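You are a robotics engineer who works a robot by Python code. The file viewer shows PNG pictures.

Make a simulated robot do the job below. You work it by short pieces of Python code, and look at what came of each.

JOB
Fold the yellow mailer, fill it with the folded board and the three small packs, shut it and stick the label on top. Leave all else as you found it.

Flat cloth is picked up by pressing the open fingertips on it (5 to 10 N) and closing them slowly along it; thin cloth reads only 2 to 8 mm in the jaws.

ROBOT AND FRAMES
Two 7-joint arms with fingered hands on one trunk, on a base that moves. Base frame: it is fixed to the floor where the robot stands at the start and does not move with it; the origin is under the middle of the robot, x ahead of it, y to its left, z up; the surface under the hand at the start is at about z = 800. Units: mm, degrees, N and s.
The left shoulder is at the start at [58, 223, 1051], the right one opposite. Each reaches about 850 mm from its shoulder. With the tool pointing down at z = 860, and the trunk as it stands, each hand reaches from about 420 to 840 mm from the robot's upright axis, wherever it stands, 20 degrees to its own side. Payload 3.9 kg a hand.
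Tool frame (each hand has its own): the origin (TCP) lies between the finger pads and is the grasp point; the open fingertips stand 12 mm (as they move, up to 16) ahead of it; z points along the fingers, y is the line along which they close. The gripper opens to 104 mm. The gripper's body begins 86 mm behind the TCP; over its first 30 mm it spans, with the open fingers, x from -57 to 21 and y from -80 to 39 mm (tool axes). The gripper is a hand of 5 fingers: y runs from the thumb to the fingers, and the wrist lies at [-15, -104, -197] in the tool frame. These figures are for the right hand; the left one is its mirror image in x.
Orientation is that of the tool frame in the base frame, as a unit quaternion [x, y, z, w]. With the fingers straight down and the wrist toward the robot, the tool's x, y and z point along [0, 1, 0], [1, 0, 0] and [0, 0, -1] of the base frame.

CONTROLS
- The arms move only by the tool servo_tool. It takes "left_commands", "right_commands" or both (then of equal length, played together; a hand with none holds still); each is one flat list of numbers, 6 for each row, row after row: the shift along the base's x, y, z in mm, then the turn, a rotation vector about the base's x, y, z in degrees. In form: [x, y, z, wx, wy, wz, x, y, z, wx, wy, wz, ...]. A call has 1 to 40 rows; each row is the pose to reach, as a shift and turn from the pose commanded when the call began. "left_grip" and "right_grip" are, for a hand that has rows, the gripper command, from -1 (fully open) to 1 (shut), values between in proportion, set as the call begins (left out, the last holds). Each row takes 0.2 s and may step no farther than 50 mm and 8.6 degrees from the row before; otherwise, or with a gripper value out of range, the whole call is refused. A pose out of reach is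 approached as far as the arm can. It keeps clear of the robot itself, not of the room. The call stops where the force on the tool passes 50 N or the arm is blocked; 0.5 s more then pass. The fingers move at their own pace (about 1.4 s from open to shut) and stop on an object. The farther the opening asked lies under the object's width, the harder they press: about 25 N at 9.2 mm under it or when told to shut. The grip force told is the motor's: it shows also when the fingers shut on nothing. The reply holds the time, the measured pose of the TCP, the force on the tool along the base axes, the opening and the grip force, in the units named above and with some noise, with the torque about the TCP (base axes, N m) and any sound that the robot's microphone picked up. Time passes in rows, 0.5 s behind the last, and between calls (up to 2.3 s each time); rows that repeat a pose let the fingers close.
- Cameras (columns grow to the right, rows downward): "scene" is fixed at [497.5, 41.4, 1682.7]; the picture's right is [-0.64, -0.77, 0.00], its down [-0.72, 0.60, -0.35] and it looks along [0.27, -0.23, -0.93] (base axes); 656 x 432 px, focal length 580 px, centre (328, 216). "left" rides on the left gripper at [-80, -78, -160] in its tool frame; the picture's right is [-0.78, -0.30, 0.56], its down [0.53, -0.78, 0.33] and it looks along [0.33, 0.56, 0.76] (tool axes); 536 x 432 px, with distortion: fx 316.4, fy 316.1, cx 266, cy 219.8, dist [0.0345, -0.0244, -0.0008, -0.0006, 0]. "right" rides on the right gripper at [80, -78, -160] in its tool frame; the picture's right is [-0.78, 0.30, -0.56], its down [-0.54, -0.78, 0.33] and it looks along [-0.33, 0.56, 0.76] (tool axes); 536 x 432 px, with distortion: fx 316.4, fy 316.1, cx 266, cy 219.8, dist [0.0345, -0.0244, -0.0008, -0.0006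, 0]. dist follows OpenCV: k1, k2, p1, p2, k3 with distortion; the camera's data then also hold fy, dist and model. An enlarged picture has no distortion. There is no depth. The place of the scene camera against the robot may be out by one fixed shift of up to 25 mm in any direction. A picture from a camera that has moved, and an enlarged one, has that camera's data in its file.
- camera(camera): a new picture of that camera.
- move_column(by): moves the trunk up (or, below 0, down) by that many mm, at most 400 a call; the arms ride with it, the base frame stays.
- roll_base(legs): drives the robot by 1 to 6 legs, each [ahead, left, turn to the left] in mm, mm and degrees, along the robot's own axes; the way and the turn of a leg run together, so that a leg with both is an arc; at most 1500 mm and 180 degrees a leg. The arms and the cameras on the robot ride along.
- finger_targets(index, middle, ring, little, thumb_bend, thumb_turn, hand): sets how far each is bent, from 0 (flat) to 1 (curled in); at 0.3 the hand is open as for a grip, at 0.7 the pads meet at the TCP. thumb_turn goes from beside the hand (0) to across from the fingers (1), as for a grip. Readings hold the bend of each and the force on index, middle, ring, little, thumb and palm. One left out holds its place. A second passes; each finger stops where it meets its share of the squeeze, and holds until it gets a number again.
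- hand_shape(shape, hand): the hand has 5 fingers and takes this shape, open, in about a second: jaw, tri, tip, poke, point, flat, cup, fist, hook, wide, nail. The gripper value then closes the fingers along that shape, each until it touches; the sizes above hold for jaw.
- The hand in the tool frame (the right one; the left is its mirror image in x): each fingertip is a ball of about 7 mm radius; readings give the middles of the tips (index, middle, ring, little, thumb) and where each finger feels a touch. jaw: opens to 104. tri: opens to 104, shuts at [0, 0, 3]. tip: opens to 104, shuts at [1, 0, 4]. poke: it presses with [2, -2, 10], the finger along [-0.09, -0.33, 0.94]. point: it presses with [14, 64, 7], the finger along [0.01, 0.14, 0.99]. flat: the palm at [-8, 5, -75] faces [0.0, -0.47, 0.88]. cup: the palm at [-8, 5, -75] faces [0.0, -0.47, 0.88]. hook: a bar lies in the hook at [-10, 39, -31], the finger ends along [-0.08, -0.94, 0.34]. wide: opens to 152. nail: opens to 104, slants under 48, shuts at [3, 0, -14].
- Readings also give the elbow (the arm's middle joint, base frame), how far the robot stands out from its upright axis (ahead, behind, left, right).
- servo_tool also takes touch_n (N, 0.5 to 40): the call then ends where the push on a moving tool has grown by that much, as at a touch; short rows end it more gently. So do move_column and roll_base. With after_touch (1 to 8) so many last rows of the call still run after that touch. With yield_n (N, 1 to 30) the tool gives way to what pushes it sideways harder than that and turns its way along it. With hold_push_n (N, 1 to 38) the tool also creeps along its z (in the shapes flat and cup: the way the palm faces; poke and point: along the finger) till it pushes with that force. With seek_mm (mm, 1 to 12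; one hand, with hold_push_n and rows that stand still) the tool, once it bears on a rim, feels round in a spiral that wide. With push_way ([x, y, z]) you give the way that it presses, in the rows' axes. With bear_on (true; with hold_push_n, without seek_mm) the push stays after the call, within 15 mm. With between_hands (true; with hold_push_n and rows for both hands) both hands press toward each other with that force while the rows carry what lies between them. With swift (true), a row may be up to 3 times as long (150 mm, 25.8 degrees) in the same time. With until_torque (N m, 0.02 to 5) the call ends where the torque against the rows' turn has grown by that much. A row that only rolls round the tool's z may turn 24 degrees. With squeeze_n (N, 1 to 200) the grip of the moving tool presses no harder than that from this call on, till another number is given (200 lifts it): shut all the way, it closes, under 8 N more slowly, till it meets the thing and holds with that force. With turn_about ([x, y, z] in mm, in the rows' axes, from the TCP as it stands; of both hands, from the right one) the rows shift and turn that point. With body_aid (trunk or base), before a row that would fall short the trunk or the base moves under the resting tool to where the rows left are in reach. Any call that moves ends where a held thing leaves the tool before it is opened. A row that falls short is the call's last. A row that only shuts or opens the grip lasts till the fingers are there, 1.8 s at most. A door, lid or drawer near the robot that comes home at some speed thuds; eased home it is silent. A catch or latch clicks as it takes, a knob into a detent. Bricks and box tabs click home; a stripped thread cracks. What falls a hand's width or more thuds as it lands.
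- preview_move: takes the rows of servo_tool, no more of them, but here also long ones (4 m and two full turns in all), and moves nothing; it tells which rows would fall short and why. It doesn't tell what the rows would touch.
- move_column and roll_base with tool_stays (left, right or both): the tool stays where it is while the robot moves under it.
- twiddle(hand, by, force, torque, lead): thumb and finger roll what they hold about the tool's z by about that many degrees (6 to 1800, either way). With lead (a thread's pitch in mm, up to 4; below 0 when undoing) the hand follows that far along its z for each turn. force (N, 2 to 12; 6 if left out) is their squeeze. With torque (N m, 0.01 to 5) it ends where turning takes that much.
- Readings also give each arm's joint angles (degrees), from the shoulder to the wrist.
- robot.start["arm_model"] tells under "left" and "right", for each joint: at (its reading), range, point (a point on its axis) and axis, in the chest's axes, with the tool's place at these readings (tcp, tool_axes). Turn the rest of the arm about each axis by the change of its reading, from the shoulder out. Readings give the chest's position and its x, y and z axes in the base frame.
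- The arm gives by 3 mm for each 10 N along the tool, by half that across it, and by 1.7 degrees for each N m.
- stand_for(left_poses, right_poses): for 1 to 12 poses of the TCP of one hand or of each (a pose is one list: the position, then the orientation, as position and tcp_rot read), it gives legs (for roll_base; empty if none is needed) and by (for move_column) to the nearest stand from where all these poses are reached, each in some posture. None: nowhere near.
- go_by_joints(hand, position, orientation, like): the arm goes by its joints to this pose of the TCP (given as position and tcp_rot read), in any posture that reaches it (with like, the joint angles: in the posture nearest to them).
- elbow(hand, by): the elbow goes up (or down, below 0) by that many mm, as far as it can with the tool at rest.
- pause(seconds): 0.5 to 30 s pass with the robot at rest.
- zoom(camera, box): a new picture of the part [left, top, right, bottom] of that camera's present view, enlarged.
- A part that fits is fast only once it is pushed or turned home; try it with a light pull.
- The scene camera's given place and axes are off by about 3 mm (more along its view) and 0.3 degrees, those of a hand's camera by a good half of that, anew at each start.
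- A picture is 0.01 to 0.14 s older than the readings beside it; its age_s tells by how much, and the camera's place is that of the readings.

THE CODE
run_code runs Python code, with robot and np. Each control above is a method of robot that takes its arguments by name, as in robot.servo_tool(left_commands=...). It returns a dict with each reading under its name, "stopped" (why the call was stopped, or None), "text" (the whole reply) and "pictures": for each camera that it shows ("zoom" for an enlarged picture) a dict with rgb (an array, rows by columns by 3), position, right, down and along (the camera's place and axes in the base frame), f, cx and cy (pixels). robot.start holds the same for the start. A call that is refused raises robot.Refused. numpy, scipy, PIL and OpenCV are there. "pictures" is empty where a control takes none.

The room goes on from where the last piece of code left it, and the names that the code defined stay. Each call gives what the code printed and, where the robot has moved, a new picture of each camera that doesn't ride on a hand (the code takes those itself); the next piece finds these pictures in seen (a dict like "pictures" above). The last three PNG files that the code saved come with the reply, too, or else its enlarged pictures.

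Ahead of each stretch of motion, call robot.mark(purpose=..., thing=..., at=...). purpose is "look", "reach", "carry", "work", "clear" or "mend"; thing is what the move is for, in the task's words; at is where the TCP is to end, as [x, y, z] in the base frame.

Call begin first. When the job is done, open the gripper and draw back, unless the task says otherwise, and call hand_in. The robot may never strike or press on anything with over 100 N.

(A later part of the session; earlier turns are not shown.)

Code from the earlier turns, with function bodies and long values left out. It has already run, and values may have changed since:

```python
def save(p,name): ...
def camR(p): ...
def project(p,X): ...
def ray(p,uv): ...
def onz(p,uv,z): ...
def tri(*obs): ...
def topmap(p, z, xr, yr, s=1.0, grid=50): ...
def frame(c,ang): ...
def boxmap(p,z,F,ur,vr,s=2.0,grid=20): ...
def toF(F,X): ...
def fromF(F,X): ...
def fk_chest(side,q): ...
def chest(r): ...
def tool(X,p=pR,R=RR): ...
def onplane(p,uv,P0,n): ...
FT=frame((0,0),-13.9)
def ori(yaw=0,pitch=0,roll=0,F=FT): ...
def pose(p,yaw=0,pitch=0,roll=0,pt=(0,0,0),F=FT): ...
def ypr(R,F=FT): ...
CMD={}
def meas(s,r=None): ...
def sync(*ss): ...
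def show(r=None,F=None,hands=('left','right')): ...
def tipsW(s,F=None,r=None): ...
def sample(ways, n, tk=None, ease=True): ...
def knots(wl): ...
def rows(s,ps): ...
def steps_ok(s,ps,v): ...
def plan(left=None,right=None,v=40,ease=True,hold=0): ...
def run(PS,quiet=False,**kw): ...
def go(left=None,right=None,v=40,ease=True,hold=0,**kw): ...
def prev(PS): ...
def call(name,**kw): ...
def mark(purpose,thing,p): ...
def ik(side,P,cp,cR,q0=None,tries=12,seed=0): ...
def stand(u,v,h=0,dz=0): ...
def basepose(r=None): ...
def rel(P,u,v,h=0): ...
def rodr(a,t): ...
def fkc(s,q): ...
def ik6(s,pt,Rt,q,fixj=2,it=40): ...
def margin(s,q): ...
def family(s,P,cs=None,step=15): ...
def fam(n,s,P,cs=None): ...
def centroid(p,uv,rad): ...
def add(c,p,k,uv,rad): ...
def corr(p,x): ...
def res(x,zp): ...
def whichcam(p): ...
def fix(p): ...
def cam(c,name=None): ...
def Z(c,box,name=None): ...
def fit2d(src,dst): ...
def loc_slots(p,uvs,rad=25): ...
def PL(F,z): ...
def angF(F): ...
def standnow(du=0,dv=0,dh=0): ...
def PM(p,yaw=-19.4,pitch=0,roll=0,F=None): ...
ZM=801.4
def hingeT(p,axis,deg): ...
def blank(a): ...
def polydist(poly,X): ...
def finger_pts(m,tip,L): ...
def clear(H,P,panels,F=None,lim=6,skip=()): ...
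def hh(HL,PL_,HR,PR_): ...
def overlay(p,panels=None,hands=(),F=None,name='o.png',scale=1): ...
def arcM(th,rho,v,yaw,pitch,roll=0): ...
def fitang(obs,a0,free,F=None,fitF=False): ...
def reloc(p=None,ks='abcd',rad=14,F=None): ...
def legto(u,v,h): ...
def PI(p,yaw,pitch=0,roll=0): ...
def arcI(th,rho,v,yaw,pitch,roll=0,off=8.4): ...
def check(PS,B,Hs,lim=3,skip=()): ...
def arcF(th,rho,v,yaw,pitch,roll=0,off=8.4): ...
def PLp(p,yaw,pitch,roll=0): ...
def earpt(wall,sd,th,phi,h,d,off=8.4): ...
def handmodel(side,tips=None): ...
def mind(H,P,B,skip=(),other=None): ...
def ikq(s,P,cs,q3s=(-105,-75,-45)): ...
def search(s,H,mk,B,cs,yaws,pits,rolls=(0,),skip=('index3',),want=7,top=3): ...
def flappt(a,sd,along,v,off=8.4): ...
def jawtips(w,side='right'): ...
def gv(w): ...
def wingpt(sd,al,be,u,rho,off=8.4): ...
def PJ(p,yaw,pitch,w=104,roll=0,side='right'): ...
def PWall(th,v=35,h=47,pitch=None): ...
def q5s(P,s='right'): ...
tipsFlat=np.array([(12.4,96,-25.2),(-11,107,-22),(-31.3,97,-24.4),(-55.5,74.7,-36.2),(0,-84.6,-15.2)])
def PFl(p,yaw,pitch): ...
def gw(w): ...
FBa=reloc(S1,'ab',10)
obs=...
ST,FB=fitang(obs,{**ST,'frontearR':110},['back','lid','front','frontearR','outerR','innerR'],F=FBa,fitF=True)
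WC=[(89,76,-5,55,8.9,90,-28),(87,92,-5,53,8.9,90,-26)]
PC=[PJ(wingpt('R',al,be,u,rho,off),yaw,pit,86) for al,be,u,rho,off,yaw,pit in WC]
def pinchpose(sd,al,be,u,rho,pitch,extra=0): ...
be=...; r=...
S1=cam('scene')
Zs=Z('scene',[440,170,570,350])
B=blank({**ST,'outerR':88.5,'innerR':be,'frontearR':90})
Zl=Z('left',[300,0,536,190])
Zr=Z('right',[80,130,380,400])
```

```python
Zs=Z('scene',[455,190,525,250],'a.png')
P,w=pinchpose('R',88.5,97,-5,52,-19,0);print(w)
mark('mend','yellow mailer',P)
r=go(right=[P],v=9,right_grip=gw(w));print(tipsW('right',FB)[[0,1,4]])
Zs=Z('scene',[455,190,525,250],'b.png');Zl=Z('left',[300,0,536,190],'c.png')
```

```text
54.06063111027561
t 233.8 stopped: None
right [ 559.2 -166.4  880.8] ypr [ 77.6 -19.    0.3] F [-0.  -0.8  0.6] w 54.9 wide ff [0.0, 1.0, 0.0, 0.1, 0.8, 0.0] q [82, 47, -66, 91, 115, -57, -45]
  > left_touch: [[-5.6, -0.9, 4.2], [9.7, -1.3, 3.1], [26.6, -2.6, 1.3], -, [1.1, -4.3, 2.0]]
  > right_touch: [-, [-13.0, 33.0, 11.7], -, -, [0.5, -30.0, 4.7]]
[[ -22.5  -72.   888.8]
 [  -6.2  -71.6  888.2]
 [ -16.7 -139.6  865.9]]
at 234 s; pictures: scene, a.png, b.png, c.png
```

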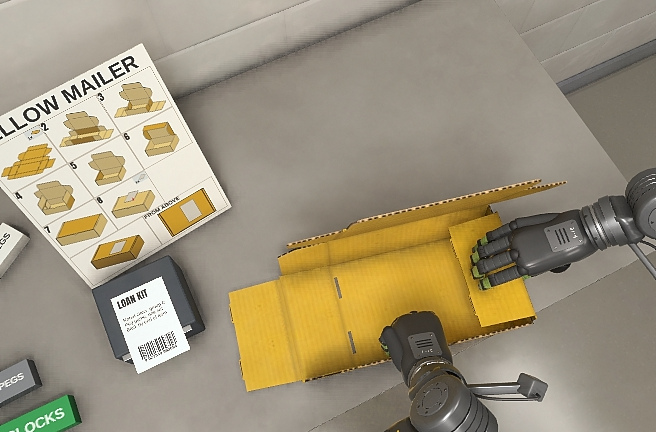

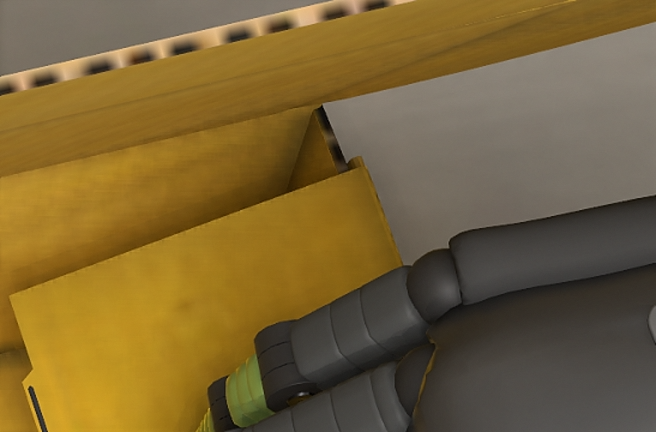

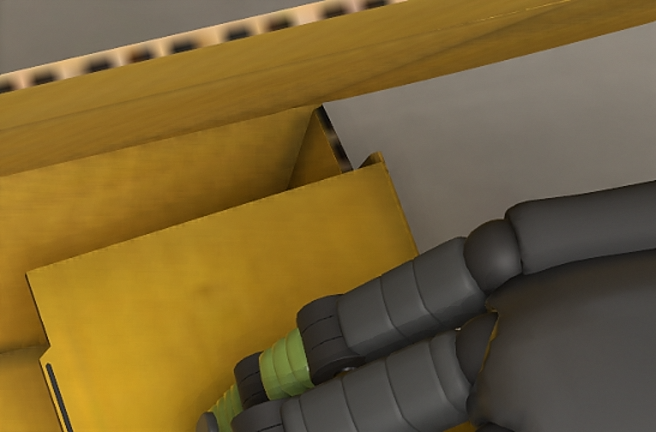

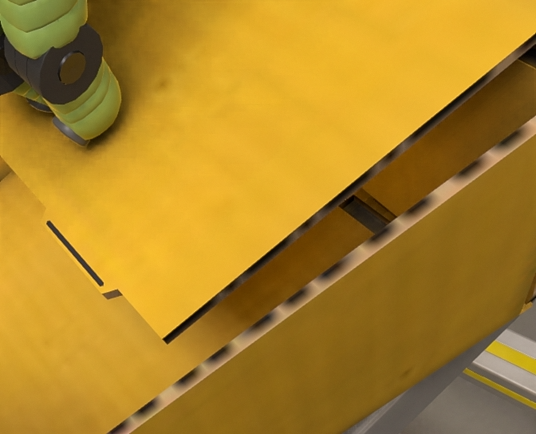

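```python
import inspect
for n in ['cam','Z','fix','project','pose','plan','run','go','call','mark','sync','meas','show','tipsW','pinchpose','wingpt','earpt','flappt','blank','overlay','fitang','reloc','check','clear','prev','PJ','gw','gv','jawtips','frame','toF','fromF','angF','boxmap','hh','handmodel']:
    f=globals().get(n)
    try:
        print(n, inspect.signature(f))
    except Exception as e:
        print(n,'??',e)
print(ST); print(FB); print(FT); print(CMD)
ps=cam('scene','S_now'); pl=cam('left','L_now'); pr=cam('right','R_now')
```

```text
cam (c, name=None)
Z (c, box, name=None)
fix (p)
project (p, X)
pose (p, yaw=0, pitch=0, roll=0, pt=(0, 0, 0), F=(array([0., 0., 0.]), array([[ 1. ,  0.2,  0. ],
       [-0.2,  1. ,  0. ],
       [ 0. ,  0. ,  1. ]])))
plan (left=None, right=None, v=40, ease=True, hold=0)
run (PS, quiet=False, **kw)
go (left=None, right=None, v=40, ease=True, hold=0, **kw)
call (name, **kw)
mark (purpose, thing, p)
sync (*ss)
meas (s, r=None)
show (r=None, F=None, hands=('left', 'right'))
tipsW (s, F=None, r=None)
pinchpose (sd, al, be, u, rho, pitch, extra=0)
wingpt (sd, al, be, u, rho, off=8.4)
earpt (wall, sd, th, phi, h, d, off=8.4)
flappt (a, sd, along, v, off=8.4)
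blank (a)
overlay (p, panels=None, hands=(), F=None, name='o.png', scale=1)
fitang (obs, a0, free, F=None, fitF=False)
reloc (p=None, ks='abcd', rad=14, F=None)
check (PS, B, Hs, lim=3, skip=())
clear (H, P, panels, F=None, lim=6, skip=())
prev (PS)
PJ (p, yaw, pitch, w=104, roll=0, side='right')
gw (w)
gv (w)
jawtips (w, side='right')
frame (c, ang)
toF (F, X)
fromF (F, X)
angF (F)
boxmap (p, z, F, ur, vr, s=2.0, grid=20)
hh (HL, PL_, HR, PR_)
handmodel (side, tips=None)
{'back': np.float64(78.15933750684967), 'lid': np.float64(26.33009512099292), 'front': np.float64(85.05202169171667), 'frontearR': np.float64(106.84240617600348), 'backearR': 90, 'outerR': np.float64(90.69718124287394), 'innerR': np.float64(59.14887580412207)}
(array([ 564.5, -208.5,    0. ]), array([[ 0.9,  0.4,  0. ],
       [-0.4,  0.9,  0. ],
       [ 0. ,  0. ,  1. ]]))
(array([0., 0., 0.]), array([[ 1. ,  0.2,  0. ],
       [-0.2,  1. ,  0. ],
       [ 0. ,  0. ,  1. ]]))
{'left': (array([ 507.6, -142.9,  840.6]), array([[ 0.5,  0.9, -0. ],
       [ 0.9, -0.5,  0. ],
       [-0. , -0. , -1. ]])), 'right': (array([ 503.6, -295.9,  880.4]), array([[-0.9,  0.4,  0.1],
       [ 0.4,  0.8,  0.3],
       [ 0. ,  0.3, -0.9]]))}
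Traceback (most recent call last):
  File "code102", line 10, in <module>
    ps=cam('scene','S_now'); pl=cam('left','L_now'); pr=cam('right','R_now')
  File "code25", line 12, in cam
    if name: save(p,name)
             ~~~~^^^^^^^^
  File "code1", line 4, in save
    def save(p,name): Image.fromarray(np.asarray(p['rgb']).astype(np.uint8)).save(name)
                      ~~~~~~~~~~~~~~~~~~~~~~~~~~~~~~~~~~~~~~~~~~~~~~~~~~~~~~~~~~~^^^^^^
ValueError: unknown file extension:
at 234 s; pictures: none, as the robot has not moved
```

```python
ps=cam('scene','S_now.png'); pl=cam('left','L_now.png'); pr=cam('right','R_now.png')
show()
```

```text
t 233.8 stopped: None
left [526.2 -15.4 840.2] ypr [-16.3   2.   -0.2] F [-1.   2.5 10. ] w 0.0 jaw ff [12.8, 2.8, 1.8, 0.0, 17.5, 0.0] q [77, 28, -65, 111, 46, -90, 56]
right [ 559.2 -166.4  880.8] ypr [ 77.6 -19.    0.3] F [-0.  -0.8  0.6] w 54.9 wide ff [0.0, 1.0, 0.0, 0.1, 0.8, 0.0] q [82, 47, -66, 91, 115, -57, -45]
  > left_touch: [[-5.6, -0.9, 4.2], [9.7, -1.3, 3.1], [26.6, -2.6, 1.3], -, [1.1, -4.3, 2.0]]
  > right_touch: [-, [-13.0, 33.0, 11.7], -, -, [0.5, -30.0, 4.7]]
at 234 s; pictures: S_now.png, L_now.png, R_now.png
```

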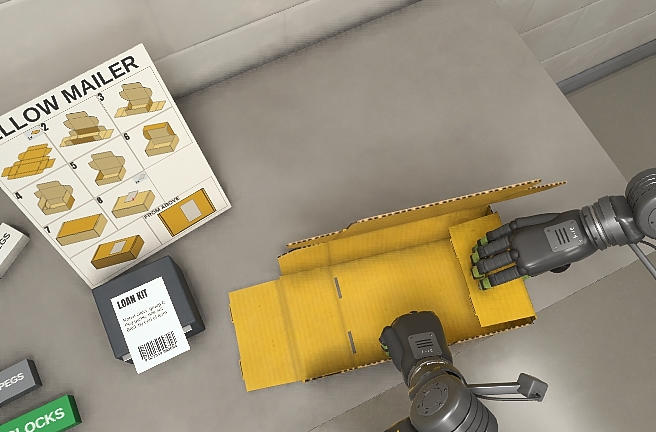

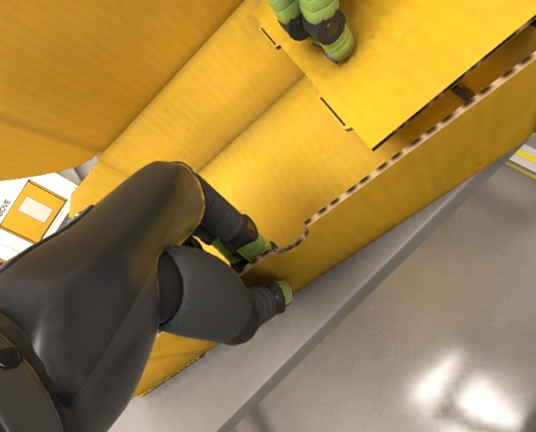

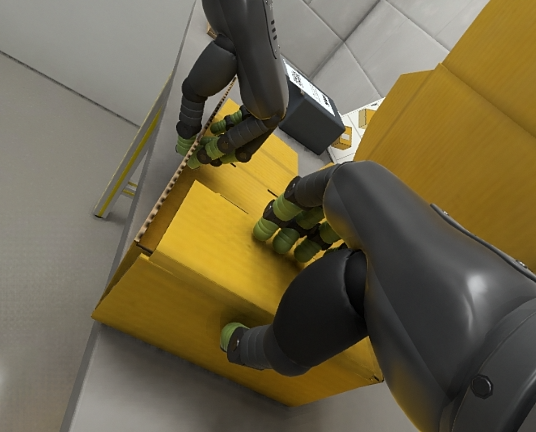

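```python
z1=Z('scene',[400,150,600,350],'z1.png')
z2=Z('left',[230,0,536,220],'z2.png')
z3=Z('right',[80,140,420,420],'z3.png')
```

```text
at 234 s; pictures: z1.png, z2.png, z3.png
```

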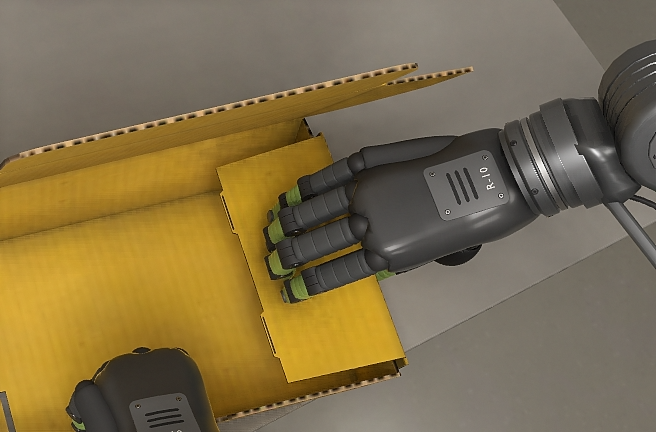

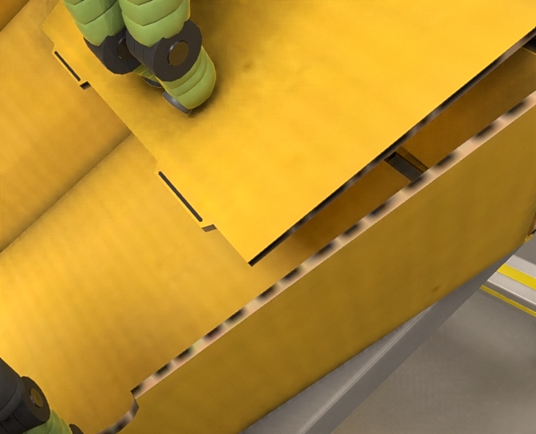

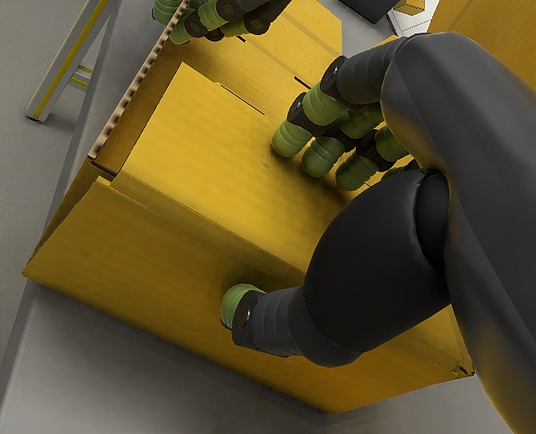

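```python
ST.update(dict(frontearR=93,backearR=95,outerR=87,innerR=97))
B=blank(ST)
print(type(B), list(B.keys()) if isinstance(B,dict) else len(B))
for k in B: print(k, np.round(B[k],0).tolist())
try:
    F2=reloc(ps,'abcd',14,FB); print(F2 if not isinstance(F2,tuple) else (toF(FT,F2[0]),angF(F2)))
except Exception as e: print('reloc',e)
print(toF(FT,FB[0]),angF(FB))
overlay(ps,B,[],name='o.png',scale=2)
import dis
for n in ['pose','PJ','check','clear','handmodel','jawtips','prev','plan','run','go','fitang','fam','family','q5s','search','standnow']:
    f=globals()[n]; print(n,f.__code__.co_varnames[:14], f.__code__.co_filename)
```

```text
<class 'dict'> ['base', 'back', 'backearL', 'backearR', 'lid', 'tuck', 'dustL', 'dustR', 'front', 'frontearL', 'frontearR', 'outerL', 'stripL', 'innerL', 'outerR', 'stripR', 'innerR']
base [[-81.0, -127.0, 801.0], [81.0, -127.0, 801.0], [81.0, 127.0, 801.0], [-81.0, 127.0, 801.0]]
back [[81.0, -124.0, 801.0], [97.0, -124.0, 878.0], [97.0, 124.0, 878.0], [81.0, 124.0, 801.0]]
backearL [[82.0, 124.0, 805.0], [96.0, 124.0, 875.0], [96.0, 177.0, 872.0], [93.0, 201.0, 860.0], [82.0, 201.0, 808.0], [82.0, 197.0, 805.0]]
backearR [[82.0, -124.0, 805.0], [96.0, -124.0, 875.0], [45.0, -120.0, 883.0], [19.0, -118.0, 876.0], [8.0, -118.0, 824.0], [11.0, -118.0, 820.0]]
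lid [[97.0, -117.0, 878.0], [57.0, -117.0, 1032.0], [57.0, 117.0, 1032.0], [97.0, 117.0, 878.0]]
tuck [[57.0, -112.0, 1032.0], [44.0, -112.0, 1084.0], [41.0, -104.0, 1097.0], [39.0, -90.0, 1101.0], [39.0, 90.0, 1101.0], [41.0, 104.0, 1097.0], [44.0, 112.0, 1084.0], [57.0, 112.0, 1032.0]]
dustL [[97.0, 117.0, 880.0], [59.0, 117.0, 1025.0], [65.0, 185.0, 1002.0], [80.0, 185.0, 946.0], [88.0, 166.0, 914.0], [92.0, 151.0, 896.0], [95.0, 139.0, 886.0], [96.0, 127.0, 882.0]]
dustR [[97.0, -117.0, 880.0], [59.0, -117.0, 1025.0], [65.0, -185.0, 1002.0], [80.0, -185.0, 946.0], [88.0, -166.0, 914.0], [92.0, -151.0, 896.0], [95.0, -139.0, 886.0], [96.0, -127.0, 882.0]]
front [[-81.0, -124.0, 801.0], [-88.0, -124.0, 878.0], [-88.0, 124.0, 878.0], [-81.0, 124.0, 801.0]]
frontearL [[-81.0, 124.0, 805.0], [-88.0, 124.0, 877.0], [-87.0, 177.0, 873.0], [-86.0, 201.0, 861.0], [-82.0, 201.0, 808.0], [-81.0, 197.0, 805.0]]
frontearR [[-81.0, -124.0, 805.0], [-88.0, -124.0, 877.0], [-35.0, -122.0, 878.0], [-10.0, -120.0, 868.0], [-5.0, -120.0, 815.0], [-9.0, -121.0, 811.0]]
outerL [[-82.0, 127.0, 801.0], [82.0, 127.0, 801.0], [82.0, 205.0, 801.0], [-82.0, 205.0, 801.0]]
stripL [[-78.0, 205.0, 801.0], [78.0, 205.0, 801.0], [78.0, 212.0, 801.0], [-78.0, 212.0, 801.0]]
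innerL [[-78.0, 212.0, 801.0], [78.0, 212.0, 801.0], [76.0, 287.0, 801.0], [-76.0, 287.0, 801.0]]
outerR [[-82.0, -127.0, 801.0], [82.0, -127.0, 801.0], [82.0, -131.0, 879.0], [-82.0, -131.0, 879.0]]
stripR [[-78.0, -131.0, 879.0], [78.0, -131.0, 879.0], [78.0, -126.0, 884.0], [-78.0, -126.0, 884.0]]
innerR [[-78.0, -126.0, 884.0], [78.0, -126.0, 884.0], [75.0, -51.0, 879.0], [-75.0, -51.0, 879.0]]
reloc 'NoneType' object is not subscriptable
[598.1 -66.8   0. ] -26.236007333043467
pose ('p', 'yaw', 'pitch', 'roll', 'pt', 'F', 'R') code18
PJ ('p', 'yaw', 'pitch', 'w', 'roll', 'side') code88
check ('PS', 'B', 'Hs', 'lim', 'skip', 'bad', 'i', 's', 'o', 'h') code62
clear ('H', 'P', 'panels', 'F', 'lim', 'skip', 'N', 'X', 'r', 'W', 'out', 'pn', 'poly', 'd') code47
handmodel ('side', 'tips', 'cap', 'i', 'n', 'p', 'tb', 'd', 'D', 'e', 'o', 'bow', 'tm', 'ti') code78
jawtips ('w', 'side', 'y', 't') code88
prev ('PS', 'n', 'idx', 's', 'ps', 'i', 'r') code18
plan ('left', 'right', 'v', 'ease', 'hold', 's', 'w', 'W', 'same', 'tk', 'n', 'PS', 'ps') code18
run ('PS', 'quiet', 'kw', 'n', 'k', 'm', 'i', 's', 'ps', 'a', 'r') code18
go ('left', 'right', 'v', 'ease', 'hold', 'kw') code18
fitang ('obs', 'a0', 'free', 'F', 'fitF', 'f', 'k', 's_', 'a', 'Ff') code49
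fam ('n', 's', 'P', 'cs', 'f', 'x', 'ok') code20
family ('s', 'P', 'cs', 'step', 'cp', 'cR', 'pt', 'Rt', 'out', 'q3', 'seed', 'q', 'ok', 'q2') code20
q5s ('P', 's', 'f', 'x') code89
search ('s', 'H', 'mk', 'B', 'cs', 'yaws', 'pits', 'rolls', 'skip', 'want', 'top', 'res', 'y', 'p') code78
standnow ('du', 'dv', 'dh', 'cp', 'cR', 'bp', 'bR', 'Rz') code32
at 234 s; pictures: o.png
```

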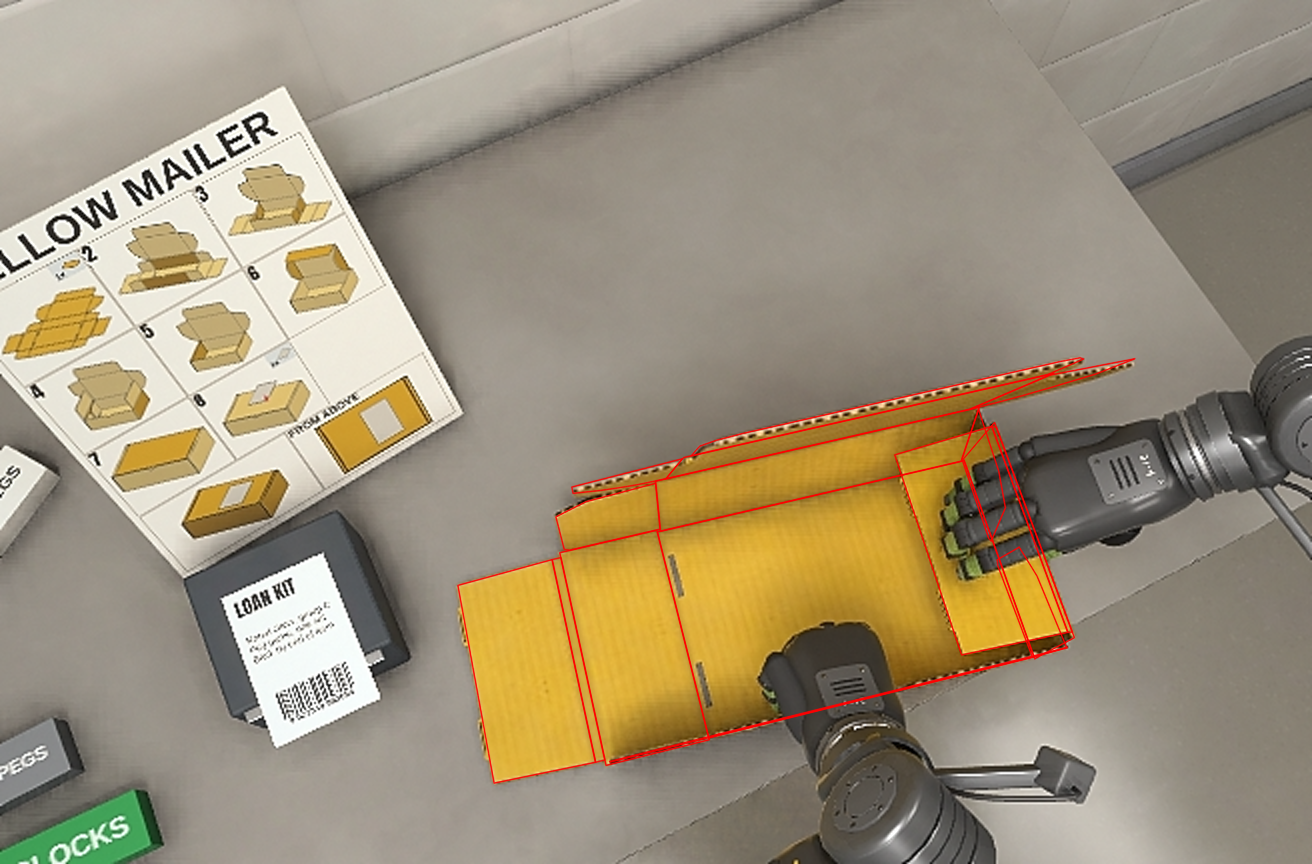

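```python
from scipy.spatial.transform import Rotation as Rot
def unit(v): v=np.asarray(v,float); return v/np.linalg.norm(v)
def poseA(p,z,y,pt=(0,0,0),F=None):
    F=FB if F is None else F
    z=unit(z); y=np.asarray(y,float); y=unit(y-z*(y@z)); x=np.cross(y,z)
    R=F[1]@np.column_stack([x,y,z])
    return (fromF(F,np.asarray(p,float))-R@np.asarray(pt,float),R)
def earpinch(th,v,h,e,back=0,sh=0):
    t=np.radians(th); up=np.array([np.cos(t),0,np.sin(t)]); n=np.array([np.sin(t),0,-np.cos(t)])
    p=np.array([81,v,801.4])+h*up
    z=-np.cos(np.radians(e))*np.array([0,1,0])-np.sin(np.radians(e))*up
    return poseA(p-back*z+sh*n,z,n)
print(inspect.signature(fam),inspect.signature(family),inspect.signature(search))
for w in (50,10):
  H=handmodel('left',jawtips(w,'left'))
  for e in (25,35,45,55):
    for v,h in ((170,45),(175,50),(180,48)):
        P=earpinch(78,v,h,e)
        X=np.array([P[0]+P[1]@c for c in H[1]]) if False else None
        print(w,e,v,h,clear(H,P,B,lim=8,skip=('backearL',)))
print(type(H),len(H)); print(jawtips(50,'left'))
```

```text
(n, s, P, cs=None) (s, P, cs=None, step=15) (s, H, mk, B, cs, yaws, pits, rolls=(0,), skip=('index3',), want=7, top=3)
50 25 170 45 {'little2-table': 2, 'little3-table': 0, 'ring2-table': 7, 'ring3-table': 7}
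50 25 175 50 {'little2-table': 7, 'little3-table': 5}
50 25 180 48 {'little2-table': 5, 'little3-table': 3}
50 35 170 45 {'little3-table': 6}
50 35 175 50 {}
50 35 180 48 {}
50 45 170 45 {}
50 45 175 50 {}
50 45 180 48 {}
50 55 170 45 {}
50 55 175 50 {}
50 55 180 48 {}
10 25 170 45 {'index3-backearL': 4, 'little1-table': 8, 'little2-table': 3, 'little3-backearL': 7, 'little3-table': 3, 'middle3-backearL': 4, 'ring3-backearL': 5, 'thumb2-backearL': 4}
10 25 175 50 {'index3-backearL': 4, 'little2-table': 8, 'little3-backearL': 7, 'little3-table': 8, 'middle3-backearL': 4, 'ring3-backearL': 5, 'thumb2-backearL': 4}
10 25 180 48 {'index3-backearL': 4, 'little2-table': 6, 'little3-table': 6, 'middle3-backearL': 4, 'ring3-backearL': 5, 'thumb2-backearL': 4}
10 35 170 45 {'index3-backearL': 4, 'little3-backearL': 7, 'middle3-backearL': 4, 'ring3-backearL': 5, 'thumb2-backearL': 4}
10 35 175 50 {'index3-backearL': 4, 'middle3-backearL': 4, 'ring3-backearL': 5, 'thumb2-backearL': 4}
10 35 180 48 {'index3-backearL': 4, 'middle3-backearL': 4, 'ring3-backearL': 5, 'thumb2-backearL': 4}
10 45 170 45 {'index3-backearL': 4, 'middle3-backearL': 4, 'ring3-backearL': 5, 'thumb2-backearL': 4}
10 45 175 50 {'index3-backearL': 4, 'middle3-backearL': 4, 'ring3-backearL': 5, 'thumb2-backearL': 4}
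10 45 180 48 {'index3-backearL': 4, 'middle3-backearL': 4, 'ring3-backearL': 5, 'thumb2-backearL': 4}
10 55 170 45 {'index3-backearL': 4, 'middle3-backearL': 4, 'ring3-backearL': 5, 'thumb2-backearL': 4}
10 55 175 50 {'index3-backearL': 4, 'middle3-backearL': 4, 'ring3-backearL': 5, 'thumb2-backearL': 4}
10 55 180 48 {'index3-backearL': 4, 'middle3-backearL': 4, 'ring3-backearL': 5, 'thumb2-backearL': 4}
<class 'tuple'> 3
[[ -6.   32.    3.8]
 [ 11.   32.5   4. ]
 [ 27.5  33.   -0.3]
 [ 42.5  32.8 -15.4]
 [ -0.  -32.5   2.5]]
at 234 s; pictures: none, as the robot has not moved
```

```python
def campose(side,P):
    # predicted camera dict for a hand at pose P
    p0={'left':pl,'right':pr}[side]; M=Mref[side]
    R=P[1]@M[1].T
    q=dict(p0); q['position']=P[0]+R@(np.array(p0['position'])-M[0])
    for k in ('right','down','along'): q[k]=R@np.array(p0[k])
    return q
Mref={'left':meas('left'),'right':meas('right')}
print(pl.keys())
Pg=earpinch(78,171,50,40); Ppre=earpinch(78,171,50,40,back=72)
P0=meas('left')
Pup=(P0[0]+np.array([0,0,62])+FB[1]@np.array([-3,6,0]),P0[1])
def slerpP(A,Bp,t):
    d=Rot.from_matrix(Bp[1]@A[1].T).as_rotvec()
    return (A[0]+(Bp[0]-A[0])*t,Rot.from_rotvec(d*t).as_matrix()@A[1])
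Pm=slerpP(Pup,Ppre,0.7); Pm=(fromF(FB,np.array([-5,215,925.])),Pm[1])
PS=plan(left=[Pup,Pm,Ppre],v=40)
print(type(PS),{k:len(v) for k,v in PS.items()})
HL50=handmodel('left',jawtips(50,'left'))
print(check(PS,B,{'left':HL50},lim=8))
for P in PS['left']+[Pg]:
    c=campose('left',P)
    print(toF(FB,P[0]).round(),toF(FB,c['position']).round(),[np.round(project(c,fromF(FB,np.array(x,float)))).tolist() for x in ([20,-100,830],[60,-110,860],[-30,-120,830])])
print(prev(plan(left=[Pup,Pm,Ppre,Pg],v=40)))
```

```text
dict_keys(['position', 'right', 'down', 'along', 'f', 'cx', 'cy', 'fy', 'dist', 'model', 'age_s', 'rgb', 'cam', 'fixed'])
<class 'dict'> {'left': 16}
Traceback (most recent call last):
  File "code107", line 21, in <module>
    print(check(PS,B,{'left':HL50},lim=8))
          ~~~~~^^^^^^^^^^^^^^^^^^^^^^^^^^
  File "code62", line 10, in check
    h=hh(Hs['left'],PS['left'][i] if 'left' in PS else CMD['left'],Hs['right'],PS['right'][i] if 'right' in PS else CMD['right'])
                                                                   ~~^^^^^^^^^
KeyError: 'right'
at 234 s; pictures: none, as the robot has not moved
```

```python
HRw=handmodel('right',jawtips(55,'right'))
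print(check(PS,B,{'left':HL50,'right':HRw},lim=8))
for P in PS['left']+[Pg]:
    c=campose('left',P)
    print(toF(FB,P[0]).round(),toF(FB,c['position']).round(),[np.round(project(c,fromF(FB,np.array(x,float)))).tolist() for x in ([20,-100,830],[60,-110,860],[-30,-120,830])])
print(prev(plan(left=[Pup,Pm,Ppre,Pg],v=40)))
```

```text
0
[-80.  34. 854.] [-157.  -41. 1017.] [[379.0, 65.0], [347.0, -4.0], [454.0, 80.0]]
[-81.  35. 873.] [-158.  -40. 1036.] [[387.0, 81.0], [357.0, 17.0], [458.0, 98.0]]
[-83.  38. 893.] [-160.  -37. 1056.] [[395.0, 94.0], [368.0, 34.0], [462.0, 111.0]]
[-85.  43. 904.] [-161.  -30. 1068.] [[401.0, 100.0], [376.0, 42.0], [466.0, 118.0]]
[-83.  57. 909.] [-155.   -3. 1081.] [[415.0, 105.0], [395.0, 48.0], [479.0, 127.0]]
[-78.  82. 915.] [-145.   36. 1092.] [[441.0, 110.0], [426.0, 52.0], [505.0, 134.0]]
[-67. 116. 919.] [-130.   86. 1101.] [[475.0, 118.0], [466.0, 61.0], [538.0, 146.0]]
[-53. 153. 922.] [-111.  138. 1107.] [[508.0, 134.0], [504.0, 78.0], [569.0, 165.0]]
[-35. 186. 924.] [ -89.  188. 1111.] [[532.0, 158.0], [533.0, 104.0], [588.0, 191.0]]
[-14. 209. 925.] [ -65.  227. 1112.] [[543.0, 187.0], [547.0, 137.0], [593.0, 223.0]]
[  7. 220. 924.] [ -41.  252. 1110.] [[544.0, 216.0], [551.0, 168.0], [591.0, 253.0]]
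[ 29. 226. 920.] [ -17.  269. 1104.] [[548.0, 242.0], [556.0, 195.0], [592.0, 281.0]]
[ 52. 229. 913.] [   7.  281. 1096.] [[551.0, 267.0], [561.0, 221.0], [593.0, 308.0]]
[ 72. 229. 906.] [  29.  289. 1087.] [[553.0, 290.0], [565.0, 244.0], [594.0, 333.0]]
[ 89. 228. 900.] [  47.  294. 1079.] [[555.0, 310.0], [568.0, 263.0], [594.0, 353.0]]
[101. 226. 896.] [  60.  296. 1073.] [[556.0, 324.0], [570.0, 277.0], [595.0, 369.0]]
[ 91. 171. 850.] [  50.  241. 1027.] [[567.0, 317.0], [584.0, 261.0], [613.0, 370.0]]
19 rows: left hand would fall short: row 14, 15, 16 (row 14: the arm is stretched; short by 6.0 mm and 1.0 degrees; another posture of the arm reaches the last pose; with body_aid the robot looks for a place from which the rows are in reach)
left fingertips at the last pose, as now bent (base frame): [[722.0, -104.0, 846.0], [724.0, -93.0, 835.0], [727.0, -78.0, 824.0], [734.0, -61.0, 820.0], [712.0, -93.0, 845.0]]
{'stopped': None, 'text': 'left hand would fall short: row 14, 15, 16 (row 14: the arm is stretched; short by 6.0 mm and 1.0 degrees; another posture of the arm reaches the last pose; with body_aid the robot looks for a place from which the rows are in reach)\nleft fingertips at the last pose, as now bent (base frame): [[722.0, -104.0, 846.0], [724.0, -93.0, 835.0], [727.0, -78.0, 824.0], [734.0, -61.0, 820.0], [712.0, -93.0, 845.0]]', 'left hand would fall short': 'row 14, 15, 16 (row 14: the arm is stretched; short by 6.0 mm and 1.0 degrees; another posture of the arm reaches the last pose; with body_aid the robot looks for a place from which the rows are in reach)', 'left fingertips at the last pose, as now bent (base frame)': [[722.0, -104.0, 846.0], [724.0, -93.0, 835.0], [727.0, -78.0, 824.0], [734.0, -61.0, 820.0], [712.0, -93.0, 845.0]], 'pictures':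 {}}
at 234 s; pictures: scene
```

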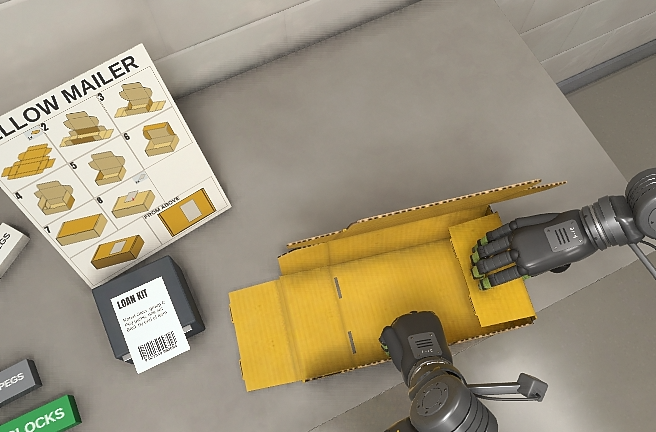

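```python
def earpinch(th,v,h,e,back=0,sh=0,fw=0):
    t=np.radians(th); up=np.array([np.cos(t),0,np.sin(t)]); n=np.array([np.sin(t),0,-np.cos(t)])
    p=np.array([81,v,801.4])+h*up
    z=-np.cos(np.radians(e))*np.array([0,1,0])-np.sin(np.radians(e))*up
    z2=z*np.cos(np.radians(fw))+n*np.sin(np.radians(fw))
    return poseA(p-back*z+sh*n,z2,n)
def rotP(P,rv,F=None,about=None):
    F=FB if F is None else F
    R=Rot.from_rotvec(F[1]@np.radians(np.asarray(rv,float))).as_matrix()
    c=P[0] if about is None else fromF(F,np.asarray(about,float))
    return (c+R@(P[0]-c),R@P[1])
def shP(P,d,F=None):
    F=FB if F is None else F
    return (P[0]+F[1]@np.asarray(d,float),P[1])
Pg=earpinch(78,171,50,38,fw=6); Ppre=earpinch(78,171,50,38,back=66,sh=-4,fw=6)
Pm=rotP(Ppre,[0,0,-8]); Pm=(fromF(FB,np.array([10,222,915.])),Pm[1])
Pa=slerpP(Pup,Pm,0.0); Pa=slerpP(Pup,Pm,0.45); Pa=(fromF(FB,np.array([-62,125,922.])),Pa[1])
PS=plan(left=[Pup,Pa,Pm],v=45)
print(check(PS,B,{'left':HL50,'right':HRw},lim=8))
for P in PS['left']+[Ppre,Pg]:
    c=campose('left',P)
    print(toF(FB,P[0]).round(),toF(FB,c['position']).round(),[np.round(project(c,fromF(FB,np.array(x,float)))).tolist() for x in ([20,-100,830],[60,-110,860],[-30,-120,830])])
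PSa=plan(left=[Pup,Pa,Pm,Ppre,Pg],v=45)
print(check(PSa,B,{'left':HL50,'right':HRw},lim=8))
r=prev(PSa)
```

```text
0
[-81.  34. 860.] [-157.  -41. 1022.] [[381.0, 70.0], [350.0, 3.0], [455.0, 86.0]]
[-82.  37. 886.] [-159.  -39. 1049.] [[392.0, 90.0], [364.0, 29.0], [460.0, 107.0]]
[-85.  42. 904.] [-161.  -30. 1068.] [[400.0, 100.0], [375.0, 43.0], [465.0, 118.0]]
[-82.  62. 913.] [-154.    9. 1087.] [[417.0, 111.0], [398.0, 55.0], [479.0, 133.0]]
[-74.  94. 920.] [-141.   63. 1100.] [[444.0, 123.0], [432.0, 68.0], [505.0, 148.0]]
[-62. 126. 922.] [-124.  117. 1106.] [[465.0, 142.0], [459.0, 89.0], [522.0, 170.0]]
[-47. 151. 922.] [-106.  166. 1107.] [[476.0, 165.0], [474.0, 115.0], [527.0, 196.0]]
[-31. 175. 921.] [ -86.  211. 1105.] [[481.0, 191.0], [483.0, 144.0], [527.0, 223.0]]
[-14. 196. 919.] [ -67.  250. 1099.] [[482.0, 214.0], [487.0, 170.0], [524.0, 248.0]]
[  0. 212. 917.] [ -50.  280. 1093.] [[482.0, 233.0], [487.0, 191.0], [519.0, 267.0]]
[ 10. 222. 915.] [ -39.  298. 1088.] [[481.0, 245.0], [487.0, 204.0], [516.0, 280.0]]
[ 96. 223. 891.] [  37.  292. 1064.] [[570.0, 352.0], [583.0, 303.0], [611.0, 403.0]]
[ 91. 171. 850.] [  32.  240. 1023.] [[580.0, 347.0], [596.0, 289.0], [628.0, 406.0]]
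0
16 rows: every row is in reach
left fingertips at the last pose, as now bent (base frame): [[722.0, -103.0, 847.0], [725.0, -93.0, 835.0], [726.0, -79.0, 823.0], [732.0, -61.0, 819.0], [711.0, -94.0, 845.0]]
at 234 s; pictures: scene
```

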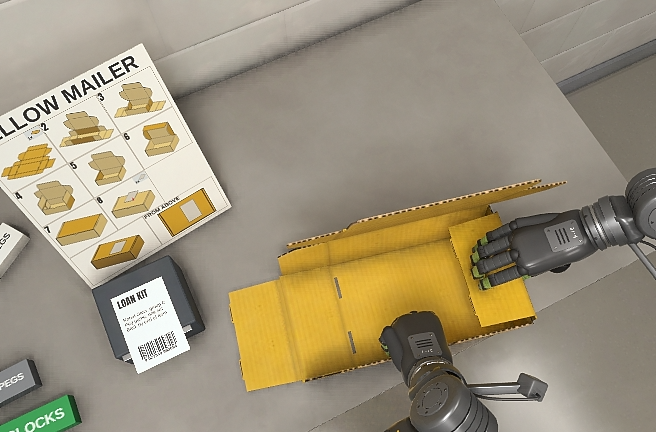

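```python
mark('mend','yellow mailer: back wall, so that its ear clears the right side roll',Pg)
call('servo_tool',left_commands=[0,0,1,0,0,0]*2,left_grip=gv(50))
sync('left')
r=go(left=[Pup,Pa,Pm],v=45)
pl1=cam('left','L1.png')
z=Z('left',[380,130,536,330],'z1.png')
```

```text
t 238.3 stopped: None
left [657.3 149.7 913.6] ypr [-15.7   8.2 -51.2] F [-0.4  0.2  0. ] w 49.6 jaw ff [0.1, 0.1, 0.1, 0.0, 0.0, 0.0] q [74, 35, -34, 60, 95, -79, 16]
  > right_touch: [-, [-11.6, 33.2, 12.2], -, -, -]
at 238 s; pictures: scene, L1.png, z1.png
```

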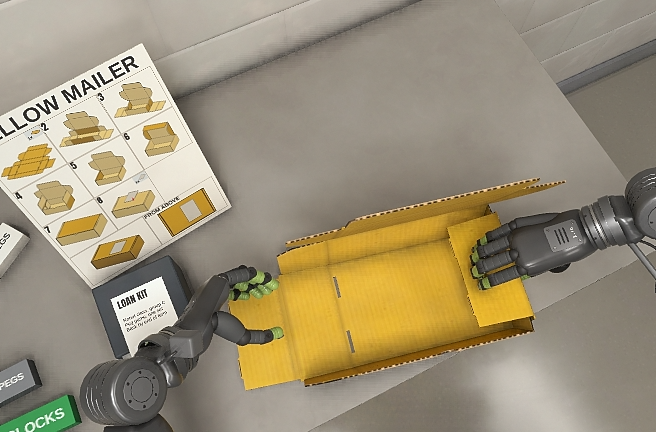

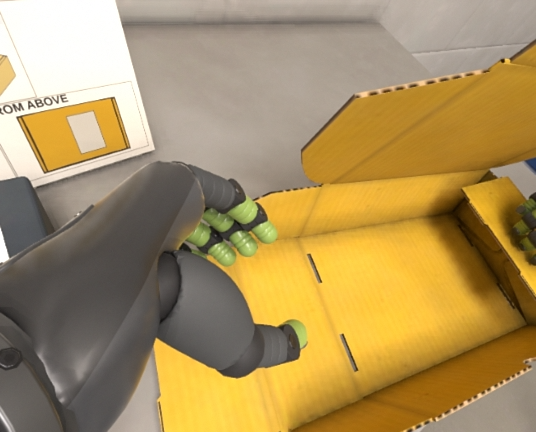

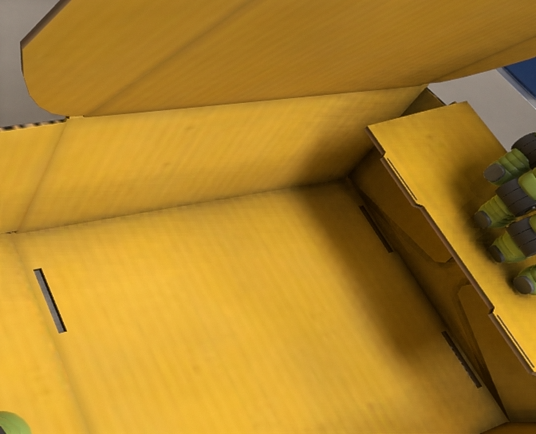

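```python
z1=Z('left',[440,170,536,340],'z1.png')
z2=Z('right',[60,170,220,340],'z2.png')
z3=Z('right',[300,300,420,420],'z3.png')
ps=cam('scene')
```

```text
at 238 s; pictures: z1.png, z2.png, z3.png
```

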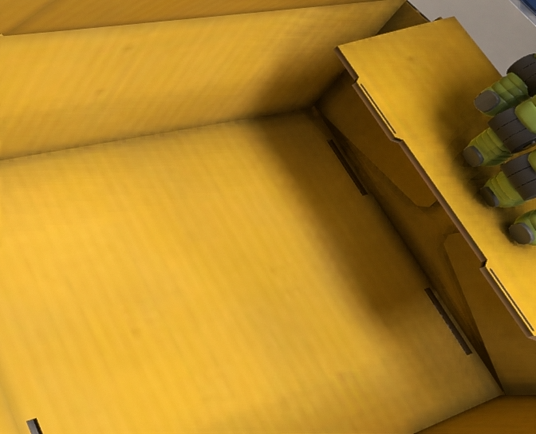

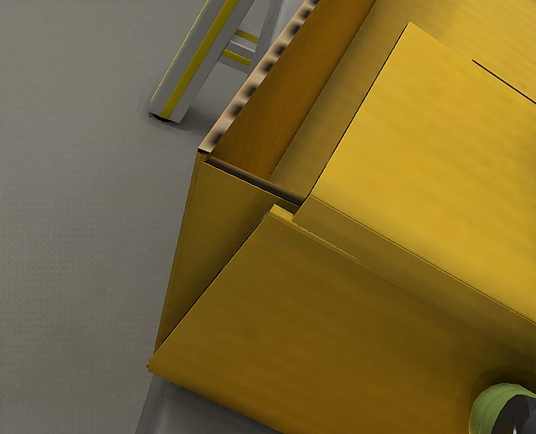

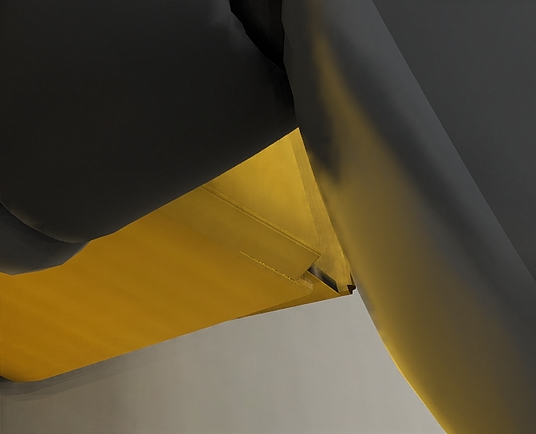

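```python
za=Z('right',[115,225,185,281],'z1.png')
zb=Z('right',[350,352,400,392],'z2.png')
zc=Z('left',[455,165,515,213],'z3.png')
```

```text
at 238 s; pictures: z1.png, z2.png, z3.png
```

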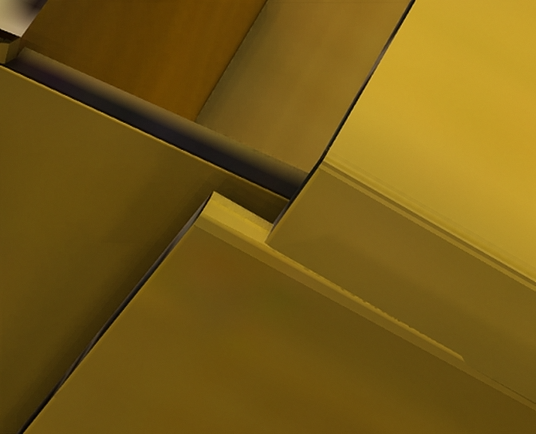

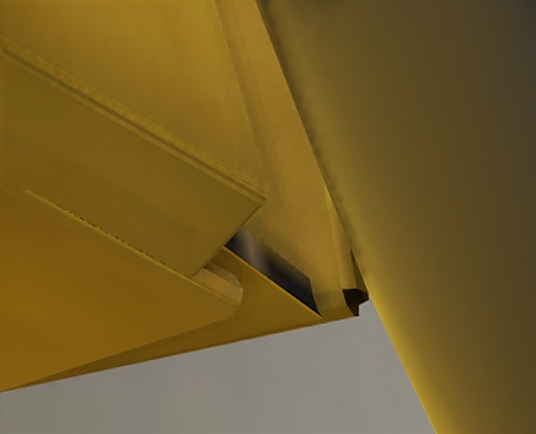

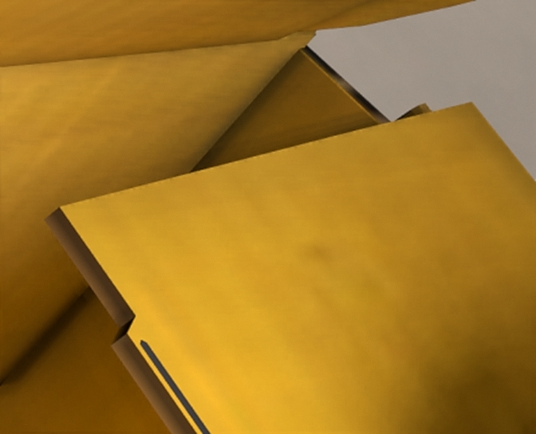

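```python
print(np.round(tipsFlat,1))
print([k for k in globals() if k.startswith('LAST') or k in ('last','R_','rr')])
print(r['text'])
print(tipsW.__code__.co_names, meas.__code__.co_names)
```

```text
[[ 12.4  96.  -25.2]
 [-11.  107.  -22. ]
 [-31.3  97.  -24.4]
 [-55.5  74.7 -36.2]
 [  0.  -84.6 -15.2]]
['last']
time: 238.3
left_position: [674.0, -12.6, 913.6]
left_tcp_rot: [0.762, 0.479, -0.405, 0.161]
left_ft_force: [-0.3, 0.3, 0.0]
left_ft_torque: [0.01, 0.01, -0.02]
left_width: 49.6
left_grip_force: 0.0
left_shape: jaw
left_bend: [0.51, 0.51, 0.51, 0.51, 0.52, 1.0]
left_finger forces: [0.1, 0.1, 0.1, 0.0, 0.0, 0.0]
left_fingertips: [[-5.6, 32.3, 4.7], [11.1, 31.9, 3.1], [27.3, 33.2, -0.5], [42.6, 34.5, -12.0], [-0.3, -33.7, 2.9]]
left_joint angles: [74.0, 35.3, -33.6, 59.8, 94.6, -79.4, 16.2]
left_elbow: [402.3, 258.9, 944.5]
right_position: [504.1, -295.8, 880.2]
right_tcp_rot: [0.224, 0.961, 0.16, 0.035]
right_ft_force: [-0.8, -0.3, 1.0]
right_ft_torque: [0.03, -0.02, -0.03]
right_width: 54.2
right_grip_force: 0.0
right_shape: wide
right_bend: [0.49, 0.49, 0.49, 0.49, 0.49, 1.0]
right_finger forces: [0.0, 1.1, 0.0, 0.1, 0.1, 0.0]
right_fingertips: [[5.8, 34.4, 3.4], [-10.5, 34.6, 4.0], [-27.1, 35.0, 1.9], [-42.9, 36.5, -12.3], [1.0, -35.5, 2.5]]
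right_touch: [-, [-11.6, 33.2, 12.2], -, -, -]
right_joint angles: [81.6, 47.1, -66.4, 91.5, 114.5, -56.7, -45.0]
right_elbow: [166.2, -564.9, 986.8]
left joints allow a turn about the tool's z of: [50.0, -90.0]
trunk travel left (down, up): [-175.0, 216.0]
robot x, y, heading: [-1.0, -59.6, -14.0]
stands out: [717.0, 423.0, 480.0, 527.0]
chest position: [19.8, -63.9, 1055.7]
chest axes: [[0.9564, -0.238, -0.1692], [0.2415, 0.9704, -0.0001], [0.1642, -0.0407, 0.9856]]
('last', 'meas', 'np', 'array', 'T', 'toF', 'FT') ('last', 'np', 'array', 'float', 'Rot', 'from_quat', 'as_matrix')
at 238 s; pictures: none, as the robot has not moved
```

```python
ST.update(front=77.5)
B=blank(ST)
za=Z('scene',[260,225,380,305]); overlay(za,B,[],name='z1.png',scale=1.5)
zb=Z('scene',[285,320,405,400]); overlay(zb,B,[],name='z2.png',scale=1.5)
overlay(pl1,B,[],name='z3.png',scale=2)
```

```text
at 238 s; pictures: z1.png, z2.png, z3.png
```

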